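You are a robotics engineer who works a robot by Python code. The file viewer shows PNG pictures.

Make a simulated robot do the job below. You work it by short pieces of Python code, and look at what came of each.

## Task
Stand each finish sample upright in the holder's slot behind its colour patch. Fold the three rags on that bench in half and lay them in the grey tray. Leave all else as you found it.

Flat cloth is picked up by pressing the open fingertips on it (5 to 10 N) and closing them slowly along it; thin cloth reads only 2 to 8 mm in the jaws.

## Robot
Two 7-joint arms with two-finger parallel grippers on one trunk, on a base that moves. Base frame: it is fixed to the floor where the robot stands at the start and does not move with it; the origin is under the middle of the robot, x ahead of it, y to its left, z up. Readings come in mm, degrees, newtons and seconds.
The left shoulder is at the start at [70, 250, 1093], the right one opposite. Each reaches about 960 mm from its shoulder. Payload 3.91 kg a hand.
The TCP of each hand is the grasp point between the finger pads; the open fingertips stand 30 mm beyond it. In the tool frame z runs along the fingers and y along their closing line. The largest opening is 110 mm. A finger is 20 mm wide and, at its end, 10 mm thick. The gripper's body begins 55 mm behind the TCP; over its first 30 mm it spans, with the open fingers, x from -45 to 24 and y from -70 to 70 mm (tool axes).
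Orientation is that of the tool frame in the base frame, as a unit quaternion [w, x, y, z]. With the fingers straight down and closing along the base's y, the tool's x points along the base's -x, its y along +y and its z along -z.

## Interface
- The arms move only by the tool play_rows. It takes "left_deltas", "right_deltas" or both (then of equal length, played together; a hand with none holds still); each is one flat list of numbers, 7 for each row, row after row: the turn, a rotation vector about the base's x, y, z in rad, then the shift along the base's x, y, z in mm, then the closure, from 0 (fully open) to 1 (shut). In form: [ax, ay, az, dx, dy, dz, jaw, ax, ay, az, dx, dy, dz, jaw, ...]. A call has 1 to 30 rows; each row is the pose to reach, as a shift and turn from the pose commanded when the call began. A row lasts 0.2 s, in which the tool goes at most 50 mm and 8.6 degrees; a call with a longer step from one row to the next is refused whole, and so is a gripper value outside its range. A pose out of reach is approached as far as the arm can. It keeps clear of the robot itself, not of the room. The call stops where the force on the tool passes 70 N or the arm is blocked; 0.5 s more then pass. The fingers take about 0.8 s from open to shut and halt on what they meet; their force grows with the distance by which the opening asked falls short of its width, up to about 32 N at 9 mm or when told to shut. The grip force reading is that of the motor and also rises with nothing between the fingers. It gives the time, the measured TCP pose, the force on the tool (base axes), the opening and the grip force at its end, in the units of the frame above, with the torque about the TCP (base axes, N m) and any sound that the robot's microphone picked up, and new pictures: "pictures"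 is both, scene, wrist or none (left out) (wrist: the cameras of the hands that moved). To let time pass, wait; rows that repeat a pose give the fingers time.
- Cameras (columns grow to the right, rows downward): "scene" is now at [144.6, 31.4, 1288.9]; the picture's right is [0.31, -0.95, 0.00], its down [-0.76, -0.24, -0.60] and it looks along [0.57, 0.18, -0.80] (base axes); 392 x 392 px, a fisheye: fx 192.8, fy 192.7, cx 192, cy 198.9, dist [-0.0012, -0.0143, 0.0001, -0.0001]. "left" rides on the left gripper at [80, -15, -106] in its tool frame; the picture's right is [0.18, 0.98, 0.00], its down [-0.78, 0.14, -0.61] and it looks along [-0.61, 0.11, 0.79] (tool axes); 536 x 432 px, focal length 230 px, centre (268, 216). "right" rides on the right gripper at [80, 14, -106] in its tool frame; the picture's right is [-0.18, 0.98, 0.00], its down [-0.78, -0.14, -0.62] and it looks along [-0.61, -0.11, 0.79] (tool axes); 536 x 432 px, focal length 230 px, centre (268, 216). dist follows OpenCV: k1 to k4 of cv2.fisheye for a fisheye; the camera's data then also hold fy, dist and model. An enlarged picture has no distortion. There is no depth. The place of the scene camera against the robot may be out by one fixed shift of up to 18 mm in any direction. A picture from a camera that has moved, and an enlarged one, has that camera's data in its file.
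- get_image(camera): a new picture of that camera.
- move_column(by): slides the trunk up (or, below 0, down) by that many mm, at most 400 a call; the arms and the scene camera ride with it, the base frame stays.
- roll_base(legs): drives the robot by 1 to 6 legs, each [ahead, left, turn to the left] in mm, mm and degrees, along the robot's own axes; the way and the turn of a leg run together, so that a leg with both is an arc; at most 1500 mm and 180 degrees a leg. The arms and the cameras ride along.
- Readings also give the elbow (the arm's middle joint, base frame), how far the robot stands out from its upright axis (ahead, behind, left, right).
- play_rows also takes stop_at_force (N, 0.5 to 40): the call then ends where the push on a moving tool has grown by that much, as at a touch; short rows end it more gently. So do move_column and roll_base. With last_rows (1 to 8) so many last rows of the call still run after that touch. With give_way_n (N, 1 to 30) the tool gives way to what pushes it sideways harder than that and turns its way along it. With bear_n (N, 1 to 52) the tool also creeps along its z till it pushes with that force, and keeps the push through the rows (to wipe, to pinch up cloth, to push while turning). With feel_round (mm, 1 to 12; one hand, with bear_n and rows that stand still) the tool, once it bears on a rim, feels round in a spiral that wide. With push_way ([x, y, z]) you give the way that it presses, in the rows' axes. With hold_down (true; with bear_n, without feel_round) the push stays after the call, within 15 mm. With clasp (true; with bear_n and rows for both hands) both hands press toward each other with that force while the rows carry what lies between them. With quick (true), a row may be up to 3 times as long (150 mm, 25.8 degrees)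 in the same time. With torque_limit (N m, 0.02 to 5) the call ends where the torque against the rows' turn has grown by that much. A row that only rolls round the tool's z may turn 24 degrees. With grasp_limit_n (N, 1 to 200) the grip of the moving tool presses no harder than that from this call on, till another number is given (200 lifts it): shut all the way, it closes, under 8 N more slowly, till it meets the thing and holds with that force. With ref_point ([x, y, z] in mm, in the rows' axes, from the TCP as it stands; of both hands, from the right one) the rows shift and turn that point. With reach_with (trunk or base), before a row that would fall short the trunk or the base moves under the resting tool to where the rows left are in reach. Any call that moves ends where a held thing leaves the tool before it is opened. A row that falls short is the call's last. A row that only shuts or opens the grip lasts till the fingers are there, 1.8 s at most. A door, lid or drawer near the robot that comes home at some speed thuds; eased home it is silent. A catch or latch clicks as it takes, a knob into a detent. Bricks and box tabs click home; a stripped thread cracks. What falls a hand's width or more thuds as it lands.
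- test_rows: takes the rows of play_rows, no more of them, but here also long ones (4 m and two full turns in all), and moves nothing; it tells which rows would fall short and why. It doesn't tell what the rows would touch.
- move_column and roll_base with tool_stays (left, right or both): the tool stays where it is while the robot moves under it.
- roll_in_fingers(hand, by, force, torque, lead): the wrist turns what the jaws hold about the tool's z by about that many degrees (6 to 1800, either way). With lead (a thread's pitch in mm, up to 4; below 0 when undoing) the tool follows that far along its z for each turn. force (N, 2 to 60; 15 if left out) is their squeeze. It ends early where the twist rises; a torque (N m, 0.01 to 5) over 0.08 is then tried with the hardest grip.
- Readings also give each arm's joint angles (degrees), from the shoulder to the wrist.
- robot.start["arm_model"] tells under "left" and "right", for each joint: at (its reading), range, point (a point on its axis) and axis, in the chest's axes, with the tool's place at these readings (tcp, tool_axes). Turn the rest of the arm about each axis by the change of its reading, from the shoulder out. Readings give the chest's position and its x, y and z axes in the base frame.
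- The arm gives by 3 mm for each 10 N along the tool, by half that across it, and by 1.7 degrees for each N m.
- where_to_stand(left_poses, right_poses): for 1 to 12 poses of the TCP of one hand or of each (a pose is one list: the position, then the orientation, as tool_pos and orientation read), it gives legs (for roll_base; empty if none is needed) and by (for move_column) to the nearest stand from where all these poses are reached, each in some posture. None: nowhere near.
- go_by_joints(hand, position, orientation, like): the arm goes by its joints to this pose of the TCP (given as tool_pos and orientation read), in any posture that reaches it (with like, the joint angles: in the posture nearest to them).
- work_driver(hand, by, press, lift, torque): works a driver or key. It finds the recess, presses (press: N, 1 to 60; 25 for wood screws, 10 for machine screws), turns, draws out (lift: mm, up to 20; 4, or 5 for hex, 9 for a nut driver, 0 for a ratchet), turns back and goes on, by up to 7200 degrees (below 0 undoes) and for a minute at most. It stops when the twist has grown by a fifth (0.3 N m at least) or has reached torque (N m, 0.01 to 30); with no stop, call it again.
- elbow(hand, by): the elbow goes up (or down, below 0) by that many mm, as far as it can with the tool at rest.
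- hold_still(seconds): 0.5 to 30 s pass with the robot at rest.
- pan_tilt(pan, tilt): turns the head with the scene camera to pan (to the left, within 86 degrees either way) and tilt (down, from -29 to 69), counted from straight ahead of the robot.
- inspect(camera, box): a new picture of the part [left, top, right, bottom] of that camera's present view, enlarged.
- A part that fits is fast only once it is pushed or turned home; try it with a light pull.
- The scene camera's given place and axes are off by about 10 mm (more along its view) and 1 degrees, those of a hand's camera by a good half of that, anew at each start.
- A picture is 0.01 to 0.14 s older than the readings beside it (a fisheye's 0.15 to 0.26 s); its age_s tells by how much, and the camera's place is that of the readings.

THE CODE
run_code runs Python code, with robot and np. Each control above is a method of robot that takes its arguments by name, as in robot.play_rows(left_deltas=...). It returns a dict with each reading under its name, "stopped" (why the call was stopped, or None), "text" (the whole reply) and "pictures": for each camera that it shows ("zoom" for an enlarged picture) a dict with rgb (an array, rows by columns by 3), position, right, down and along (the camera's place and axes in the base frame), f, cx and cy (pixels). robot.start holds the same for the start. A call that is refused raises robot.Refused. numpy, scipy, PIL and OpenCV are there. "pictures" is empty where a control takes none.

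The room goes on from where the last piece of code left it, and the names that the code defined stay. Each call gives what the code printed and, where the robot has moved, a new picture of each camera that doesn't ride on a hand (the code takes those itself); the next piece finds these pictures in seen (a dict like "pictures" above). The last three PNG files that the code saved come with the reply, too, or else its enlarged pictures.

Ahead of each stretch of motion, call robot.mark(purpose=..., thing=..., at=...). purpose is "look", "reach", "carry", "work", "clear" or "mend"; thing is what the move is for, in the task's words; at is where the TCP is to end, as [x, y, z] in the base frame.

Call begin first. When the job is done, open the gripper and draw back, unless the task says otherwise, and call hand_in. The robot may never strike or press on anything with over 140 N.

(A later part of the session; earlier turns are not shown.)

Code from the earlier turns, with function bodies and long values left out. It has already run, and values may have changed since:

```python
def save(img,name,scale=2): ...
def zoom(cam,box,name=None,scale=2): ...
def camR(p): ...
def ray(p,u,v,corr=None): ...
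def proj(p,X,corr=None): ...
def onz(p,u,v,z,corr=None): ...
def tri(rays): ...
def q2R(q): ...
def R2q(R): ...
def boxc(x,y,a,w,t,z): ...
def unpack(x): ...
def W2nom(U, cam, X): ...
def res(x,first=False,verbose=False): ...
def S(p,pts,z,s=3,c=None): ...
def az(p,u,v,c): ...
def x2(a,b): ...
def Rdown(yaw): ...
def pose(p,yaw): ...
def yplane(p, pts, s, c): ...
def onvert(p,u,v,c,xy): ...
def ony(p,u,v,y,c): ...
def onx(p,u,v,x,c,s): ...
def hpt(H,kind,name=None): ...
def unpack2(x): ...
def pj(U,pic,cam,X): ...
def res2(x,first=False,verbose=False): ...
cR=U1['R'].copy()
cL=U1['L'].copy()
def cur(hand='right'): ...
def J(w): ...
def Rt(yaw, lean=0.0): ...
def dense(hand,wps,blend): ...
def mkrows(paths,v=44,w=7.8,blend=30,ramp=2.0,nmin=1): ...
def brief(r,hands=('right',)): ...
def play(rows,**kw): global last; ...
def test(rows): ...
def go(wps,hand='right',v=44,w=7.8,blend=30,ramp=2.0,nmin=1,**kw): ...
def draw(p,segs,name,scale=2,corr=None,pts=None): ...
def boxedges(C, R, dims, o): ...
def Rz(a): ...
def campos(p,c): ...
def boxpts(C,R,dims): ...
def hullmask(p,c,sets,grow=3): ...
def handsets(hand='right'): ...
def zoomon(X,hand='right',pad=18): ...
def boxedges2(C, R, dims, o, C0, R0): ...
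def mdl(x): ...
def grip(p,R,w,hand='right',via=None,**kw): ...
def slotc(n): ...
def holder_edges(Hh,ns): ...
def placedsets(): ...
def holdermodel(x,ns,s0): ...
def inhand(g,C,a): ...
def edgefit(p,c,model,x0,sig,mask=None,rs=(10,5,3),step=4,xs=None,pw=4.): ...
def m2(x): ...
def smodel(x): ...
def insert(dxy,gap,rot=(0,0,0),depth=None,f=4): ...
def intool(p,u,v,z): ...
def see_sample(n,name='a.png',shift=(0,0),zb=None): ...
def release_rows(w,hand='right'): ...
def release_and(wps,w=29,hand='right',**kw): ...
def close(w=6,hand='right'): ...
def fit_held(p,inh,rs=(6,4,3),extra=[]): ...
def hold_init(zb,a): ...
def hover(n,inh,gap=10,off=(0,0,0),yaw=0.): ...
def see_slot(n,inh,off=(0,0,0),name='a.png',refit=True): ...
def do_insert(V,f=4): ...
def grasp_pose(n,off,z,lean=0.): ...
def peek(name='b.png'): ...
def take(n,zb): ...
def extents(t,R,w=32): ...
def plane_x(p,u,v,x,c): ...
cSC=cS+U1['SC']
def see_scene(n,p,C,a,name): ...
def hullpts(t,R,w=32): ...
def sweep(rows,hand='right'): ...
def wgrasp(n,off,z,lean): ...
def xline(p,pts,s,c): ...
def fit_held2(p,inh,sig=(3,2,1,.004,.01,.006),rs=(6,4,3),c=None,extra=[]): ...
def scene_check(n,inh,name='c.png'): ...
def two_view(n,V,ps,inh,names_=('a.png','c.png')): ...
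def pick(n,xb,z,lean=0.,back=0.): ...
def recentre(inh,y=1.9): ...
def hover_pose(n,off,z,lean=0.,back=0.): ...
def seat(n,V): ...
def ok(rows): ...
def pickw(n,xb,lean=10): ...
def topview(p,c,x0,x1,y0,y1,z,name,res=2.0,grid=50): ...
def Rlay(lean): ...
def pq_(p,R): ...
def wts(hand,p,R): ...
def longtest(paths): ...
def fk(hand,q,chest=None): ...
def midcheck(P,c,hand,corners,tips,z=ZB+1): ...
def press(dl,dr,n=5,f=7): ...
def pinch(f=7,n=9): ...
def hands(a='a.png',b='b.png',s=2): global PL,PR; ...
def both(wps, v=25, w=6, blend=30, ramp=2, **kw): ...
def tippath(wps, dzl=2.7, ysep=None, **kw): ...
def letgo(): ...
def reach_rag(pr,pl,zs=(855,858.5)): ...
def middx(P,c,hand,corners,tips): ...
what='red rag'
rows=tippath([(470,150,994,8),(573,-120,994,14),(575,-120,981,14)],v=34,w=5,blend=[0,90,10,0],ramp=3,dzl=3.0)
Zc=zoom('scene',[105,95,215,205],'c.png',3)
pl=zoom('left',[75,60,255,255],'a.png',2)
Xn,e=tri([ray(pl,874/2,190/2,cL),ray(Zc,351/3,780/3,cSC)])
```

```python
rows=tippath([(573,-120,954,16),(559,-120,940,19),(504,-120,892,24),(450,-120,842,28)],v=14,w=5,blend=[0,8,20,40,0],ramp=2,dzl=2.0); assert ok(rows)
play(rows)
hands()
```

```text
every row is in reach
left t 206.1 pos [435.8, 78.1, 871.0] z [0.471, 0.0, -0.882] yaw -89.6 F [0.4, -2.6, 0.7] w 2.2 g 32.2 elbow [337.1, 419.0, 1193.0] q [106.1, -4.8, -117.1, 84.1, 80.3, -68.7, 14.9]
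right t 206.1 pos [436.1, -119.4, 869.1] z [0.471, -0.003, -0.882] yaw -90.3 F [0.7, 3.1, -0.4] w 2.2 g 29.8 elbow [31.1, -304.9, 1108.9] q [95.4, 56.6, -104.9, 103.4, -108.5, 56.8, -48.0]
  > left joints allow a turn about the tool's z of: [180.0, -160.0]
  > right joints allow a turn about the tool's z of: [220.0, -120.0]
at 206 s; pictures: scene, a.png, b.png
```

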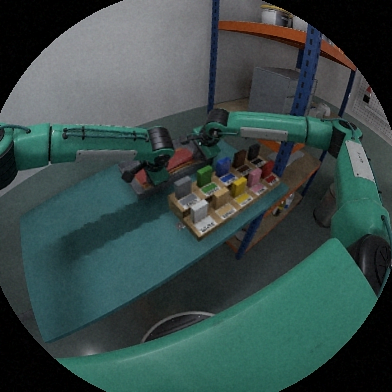

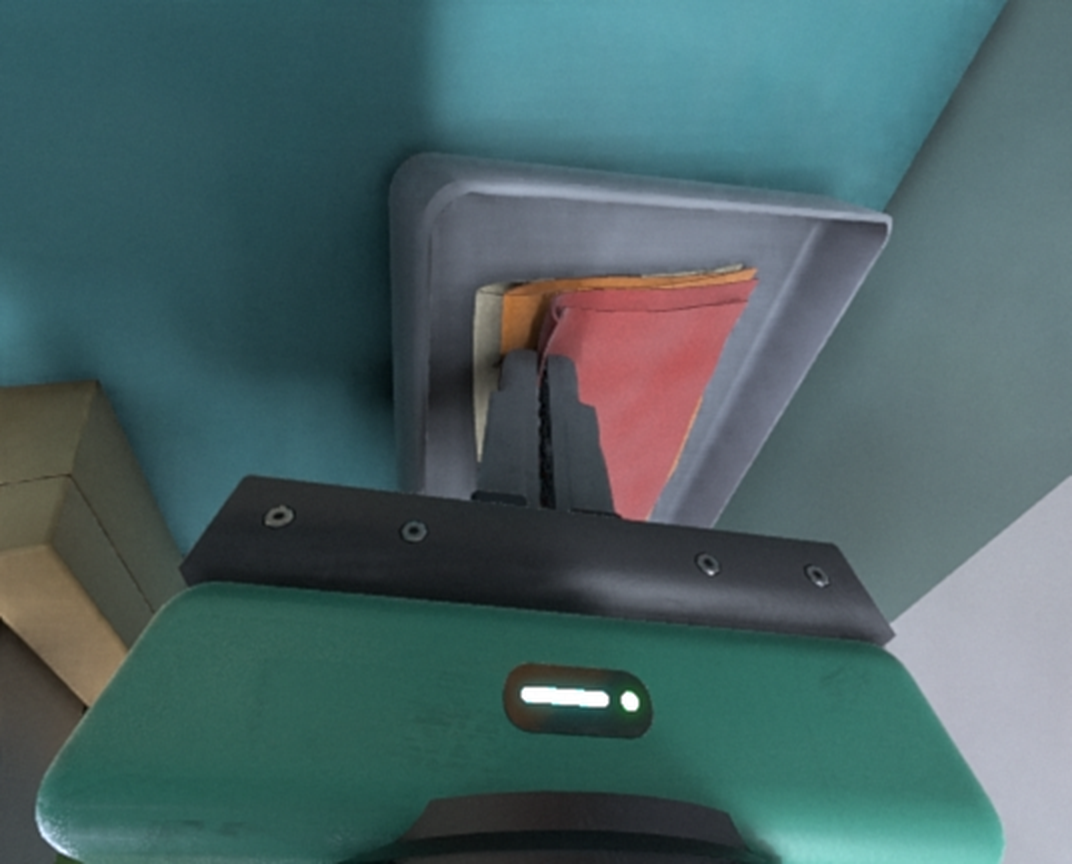

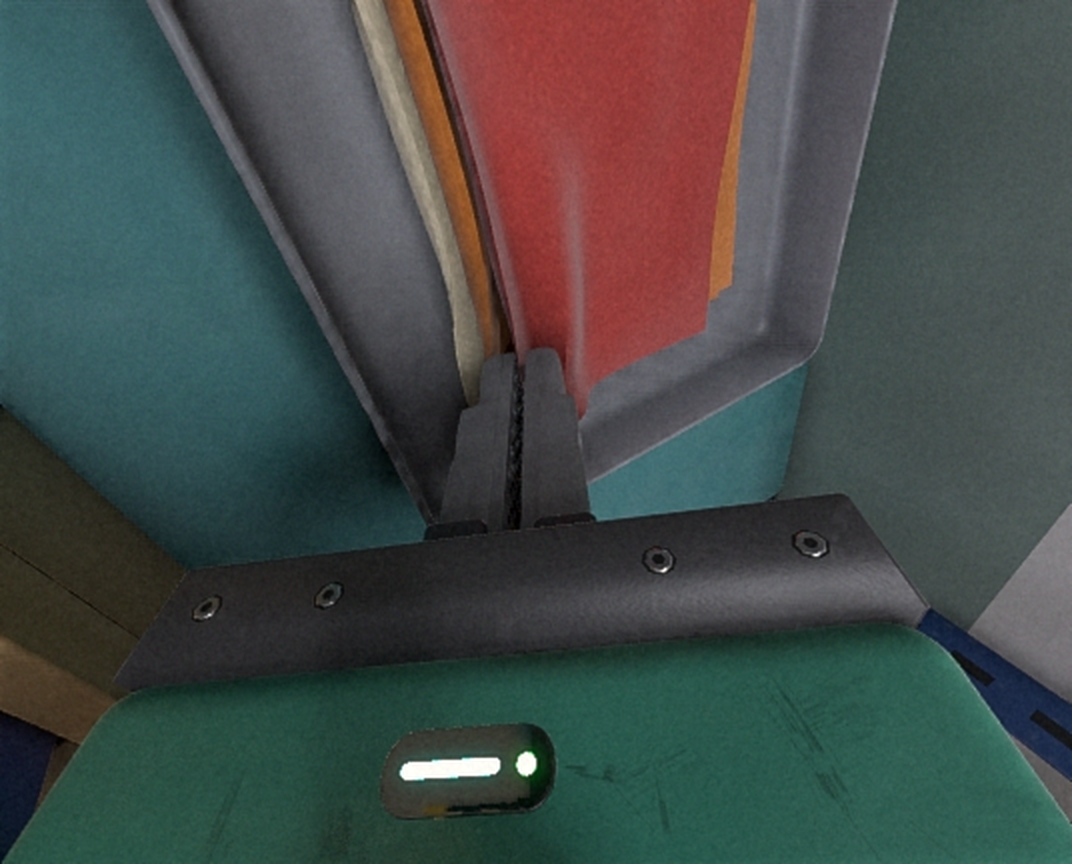

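```python
letgo()
hands()
print(cur('left')[0], cur('right')[0])
```

```text
left t 209.1 pos [446.5, 100.6, 966.3] z [0.239, 0.002, -0.971] yaw -90.2 F [-0.2, 0.1, 0.5] w 40.6 g 0.1 elbow [340.1, 462.0, 1224.1] q [110.0, 1.5, -107.9, 79.2, 99.1, -76.8, -3.1]
right t 209.1 pos [446.9, -98.7, 964.0] z [0.243, -0.001, -0.97] yaw -89.7 F [0.4, -0.4, -0.3] w 40.6 g 0.0 elbow [72.9, -276.9, 1160.1] q [104.9, 48.6, -102.4, 94.2, -88.2, 76.4, -56.8]
  > left joints allow a turn about the tool's z of: [160.0, -180.0]
  > right joints allow a turn about the tool's z of: [230.0, -110.0]
[446.5 100.6 966.3] [446.9 -98.7 964. ]
at 209 s; pictures: scene, a.png, b.png
```

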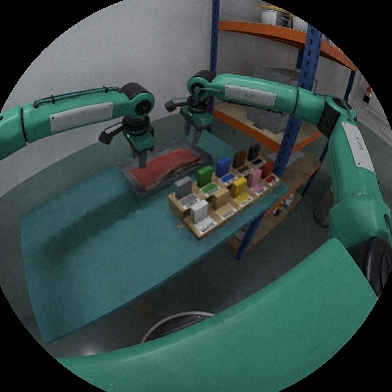

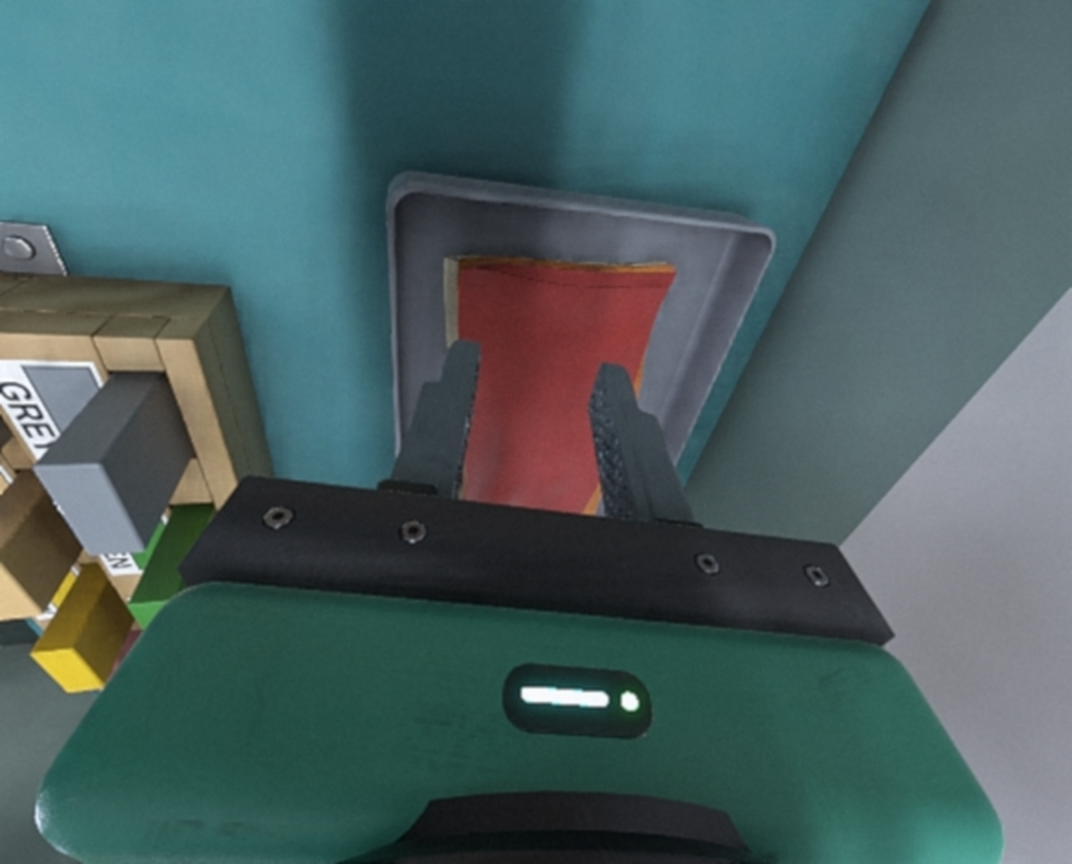

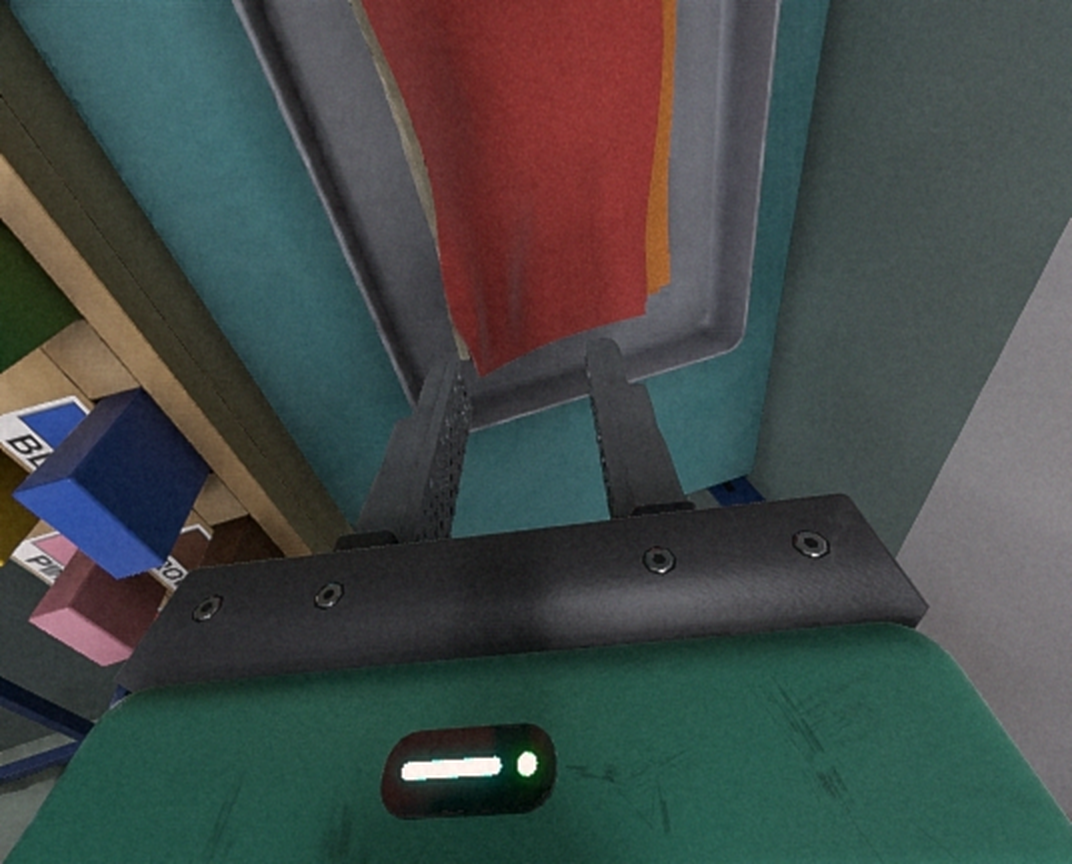

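```python
z1=zoom('left',[190,85,390,265],'a.png',2)
z2=zoom('right',[170,20,380,220],'b.png',2)
z3=zoom('scene',[115,125,220,205],'c.png',2)
```

```text
at 209 s; pictures: a.png, b.png, c.png
```

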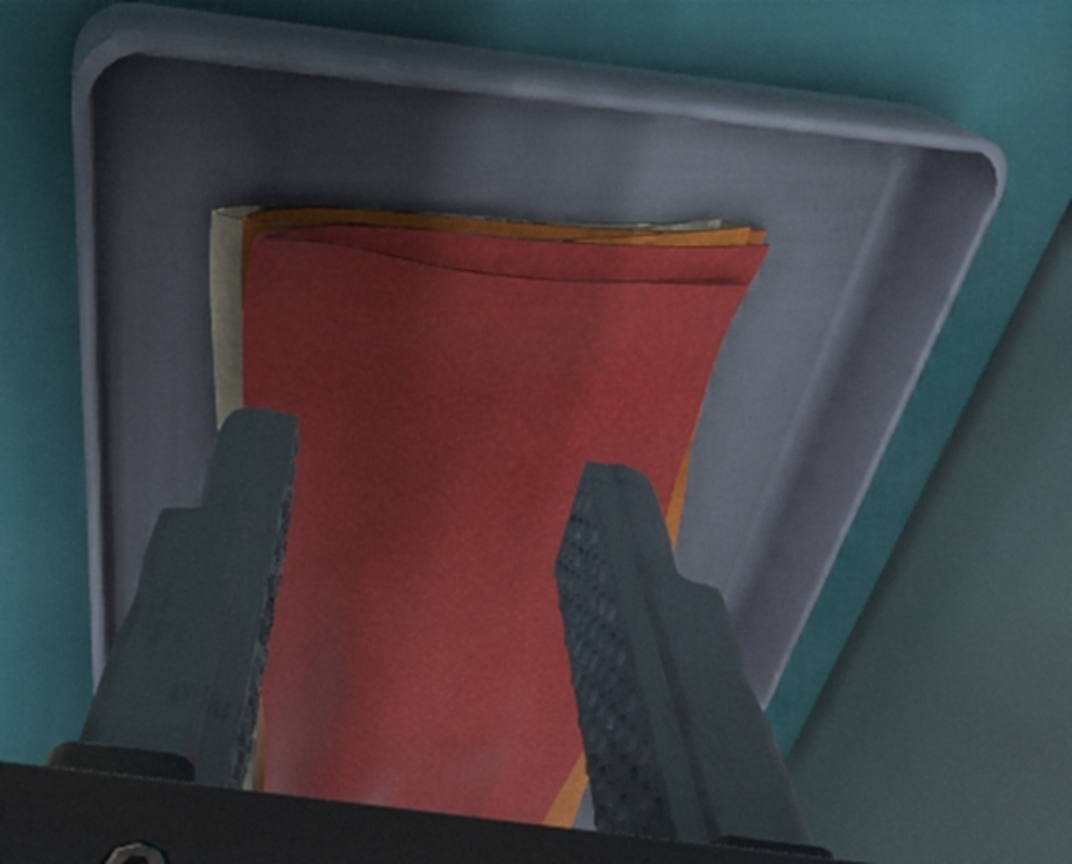

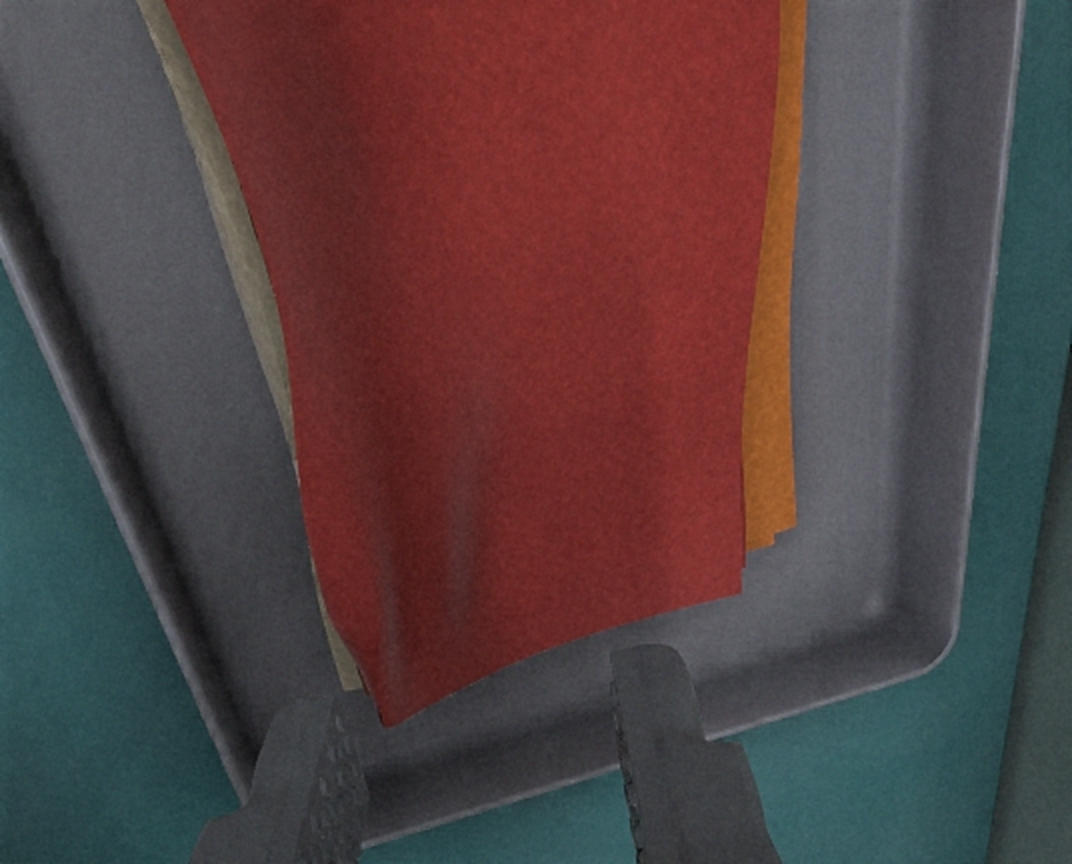

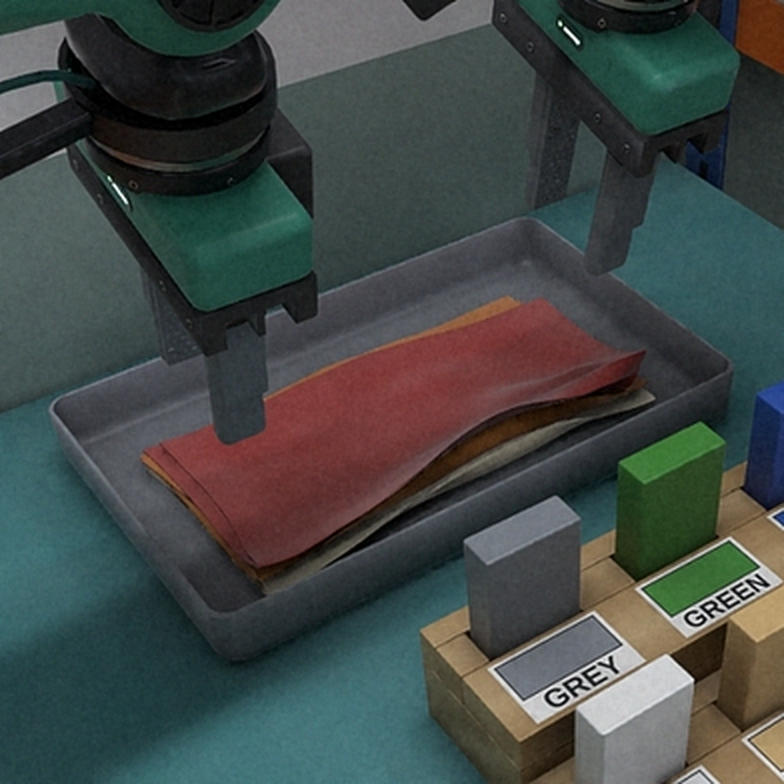

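```python
z4=zoom('scene',[140,145,205,195],'c.png',2)
```

```text
at 209 s; pictures: c.png
```

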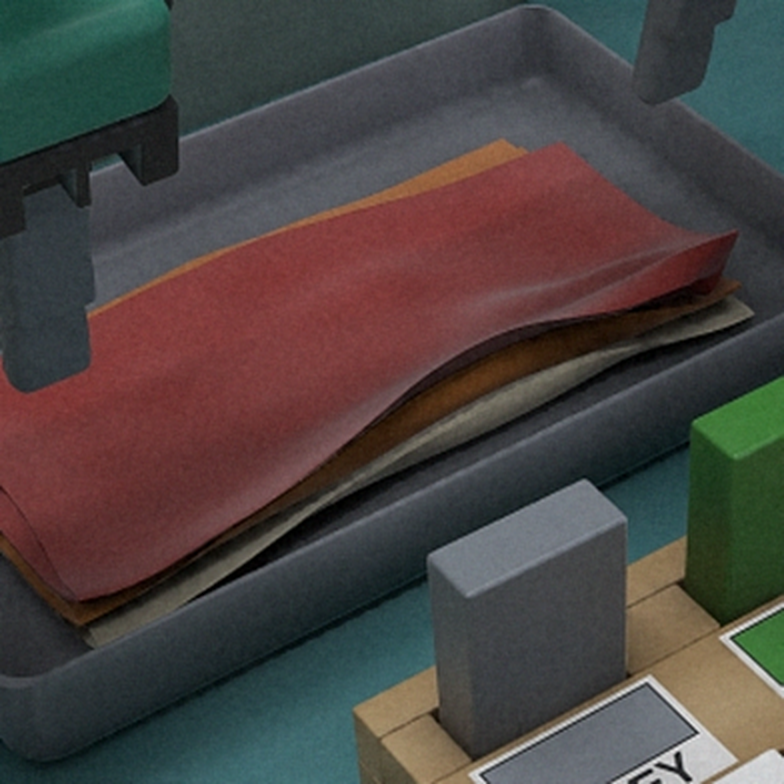

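```python
for nm,(u,v) in dict(red_left=(80,600),red_mid=(480,345),red_right=(737,233),or_right=(738,283),cr_right=(752,315),cr_left=(97,648),cr_mid=(480,425),or_mid=(480,385)).items():
    print(nm,[plane_x(z4,u/2,v/2,x,cSC).round(0) for x in (430,440,450)])
print(tri([ray(z4,737/2,233/2,cSC),ray(z2,387/2,726/2,cR)]))
print(tri([ray(z4,563/2,143/2,cSC),ray(z2,741/2,593/2,cR)]))
print(tri([ray(z4,752/2,315/2,cSC),ray(z2,345/2,690/2,cR)]))
print(tri([ray(z3,255/2,567/2,cSC),ray(z1,256/2,238/2,cL)]))
print(tri([ray(z3,160/2,443/2,cSC),ray(z1,746/2,285/2,cL)]))
print(tri([ray(z3,143/2,451/2,cSC),ray(z1,768/2,245/2,cL)]))
```

```text
red_left [array([430., 106., 840.]), array([440., 103., 830.]), array([450.,  99., 820.])]
red_mid [array([430., -31., 866.]), array([440., -37., 856.]), array([450., -44., 847.])]
red_right [array([ 430., -129.,  864.]), array([ 440., -137.,  855.]), array([ 450., -146.,  845.])]
or_right [array([ 430., -130.,  844.]), array([ 440., -139.,  834.]), array([ 450., -147.,  824.])]
cr_right [array([ 430., -137.,  828.]), array([ 440., -146.,  818.]), array([ 450., -155.,  808.])]
cr_left [array([430., 105., 820.]), array([440., 101., 809.]), array([450.,  98., 799.])]
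cr_mid [array([430., -30., 836.]), array([440., -36., 826.]), array([450., -42., 815.])]
or_mid [array([430., -30., 851.]), array([440., -37., 841.]), array([450., -43., 831.])]
(array([ 442.2, -140.2,  853.1]), [0.9, 0.9])
(array([ 546. , -144.4,  828.8]), [0.5, 0.5])
(array([ 434.5, -142.5,  823.9]), [1.2, 1.2])
(array([439. , 102.4, 832.9]), [2.9, 2.9])
(array([568.8,  96.2, 819.8]), [2.5, 2.5])
(array([575.5, 104.8, 813.6]), [2.4, 2.4])
at 209 s; pictures: none, as the robot has not moved
```

```python
(tl,Rl),(tr,Rr)=cur('left'),cur('right')
rows=mkrows({'left':[(tl+[-5,15,50],None,J(80)),(tl+[-50,130,110],None,0.0)],'right':[(tr+[-5,15,50],None,J(80)),(tr+[-40,110,110],None,0.0)]},v=40,blend=30)
print(len(rows['left'])); sweep(rows['right'],'right'); sweep(rows['left'],'left')
if ok(rows):
    robot.mark(purpose='clear',thing='red rag',at=(tr+[-40,110,110]).tolist())
    play(rows)
    za=zoom('scene',[115,125,220,205],'a.png',2)
    zb=zoom('scene',[160,135,290,245],'b.png',2)
```

```text
7
fing xmax 494.0 ymin -107.0 zmin 935.0 end [ 477.   -0. 1029.]
body xmax 491.0 ymin -142.0 zmin 1011.0 end [ 452.  -35. 1113.]
cam xmax 456.0 ymin -31.0 zmin 1062.0 end [ 417.   76. 1164.]
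wrist xmax 455.0 ymin -151.0 zmin 1101.0 end [ 416.  -44. 1203.]
fing xmax 492.0 ymin 92.0 zmin 937.0 end [ 467.  219. 1032.]
body xmax 491.0 ymin 57.0 zmin 1013.0 end [ 442.  184. 1115.]
cam xmax 457.0 ymin 168.0 zmin 1065.0 end [ 407.  295. 1167.]
wrist xmax 455.0 ymin 48.0 zmin 1104.0 end [ 406.  175. 1206.]
every row is in reach
left t 211.0 pos [395.8, 231.4, 1075.7] z [0.239, 0.002, -0.971] yaw -90.4 F [0.0, -0.2, 0.8] w 108.2 g 0.1 elbow [314.8, 601.1, 1291.2] q [122.2, 20.6, -102.6, 101.5, 105.3, -83.8, -0.9]
right t 211.0 pos [406.8, 11.6, 1074.4] z [0.244, -0.005, -0.97] yaw -89.8 F [0.4, -0.1, -0.2] w 108.2 g 0.1 elbow [94.9, -245.0, 1217.0] q [114.1, 41.7, -96.5, 101.5, -81.4, 86.5, -42.5]
  > left joints allow a turn about the tool's z of: [170.0, -200.0]
  > right joints allow a turn about the tool's z of: [230.0, -130.0]
at 211 s; pictures: scene, a.png, b.png
```

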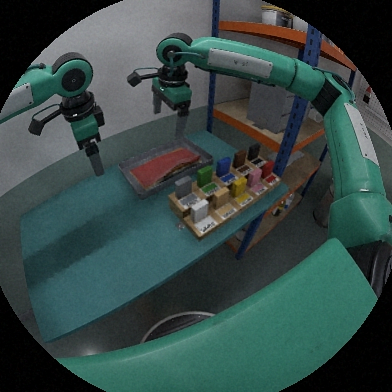

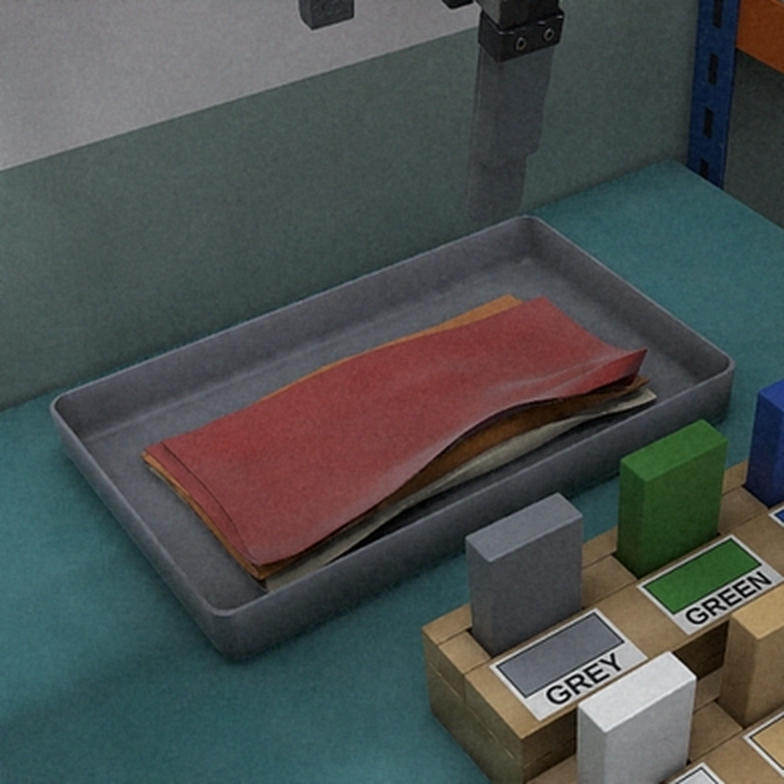

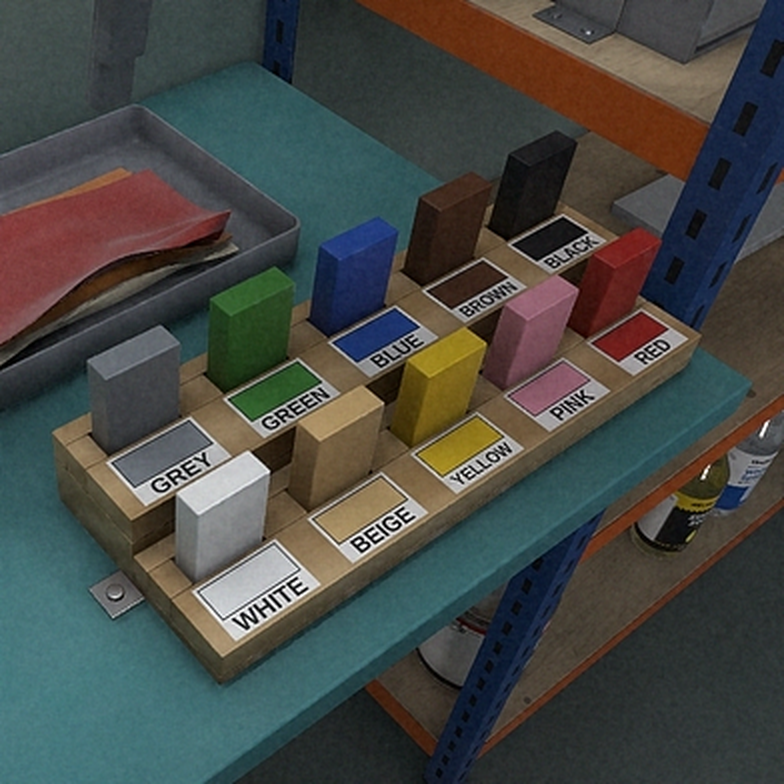

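Request:
hand_in()

```text
Handed in.
```

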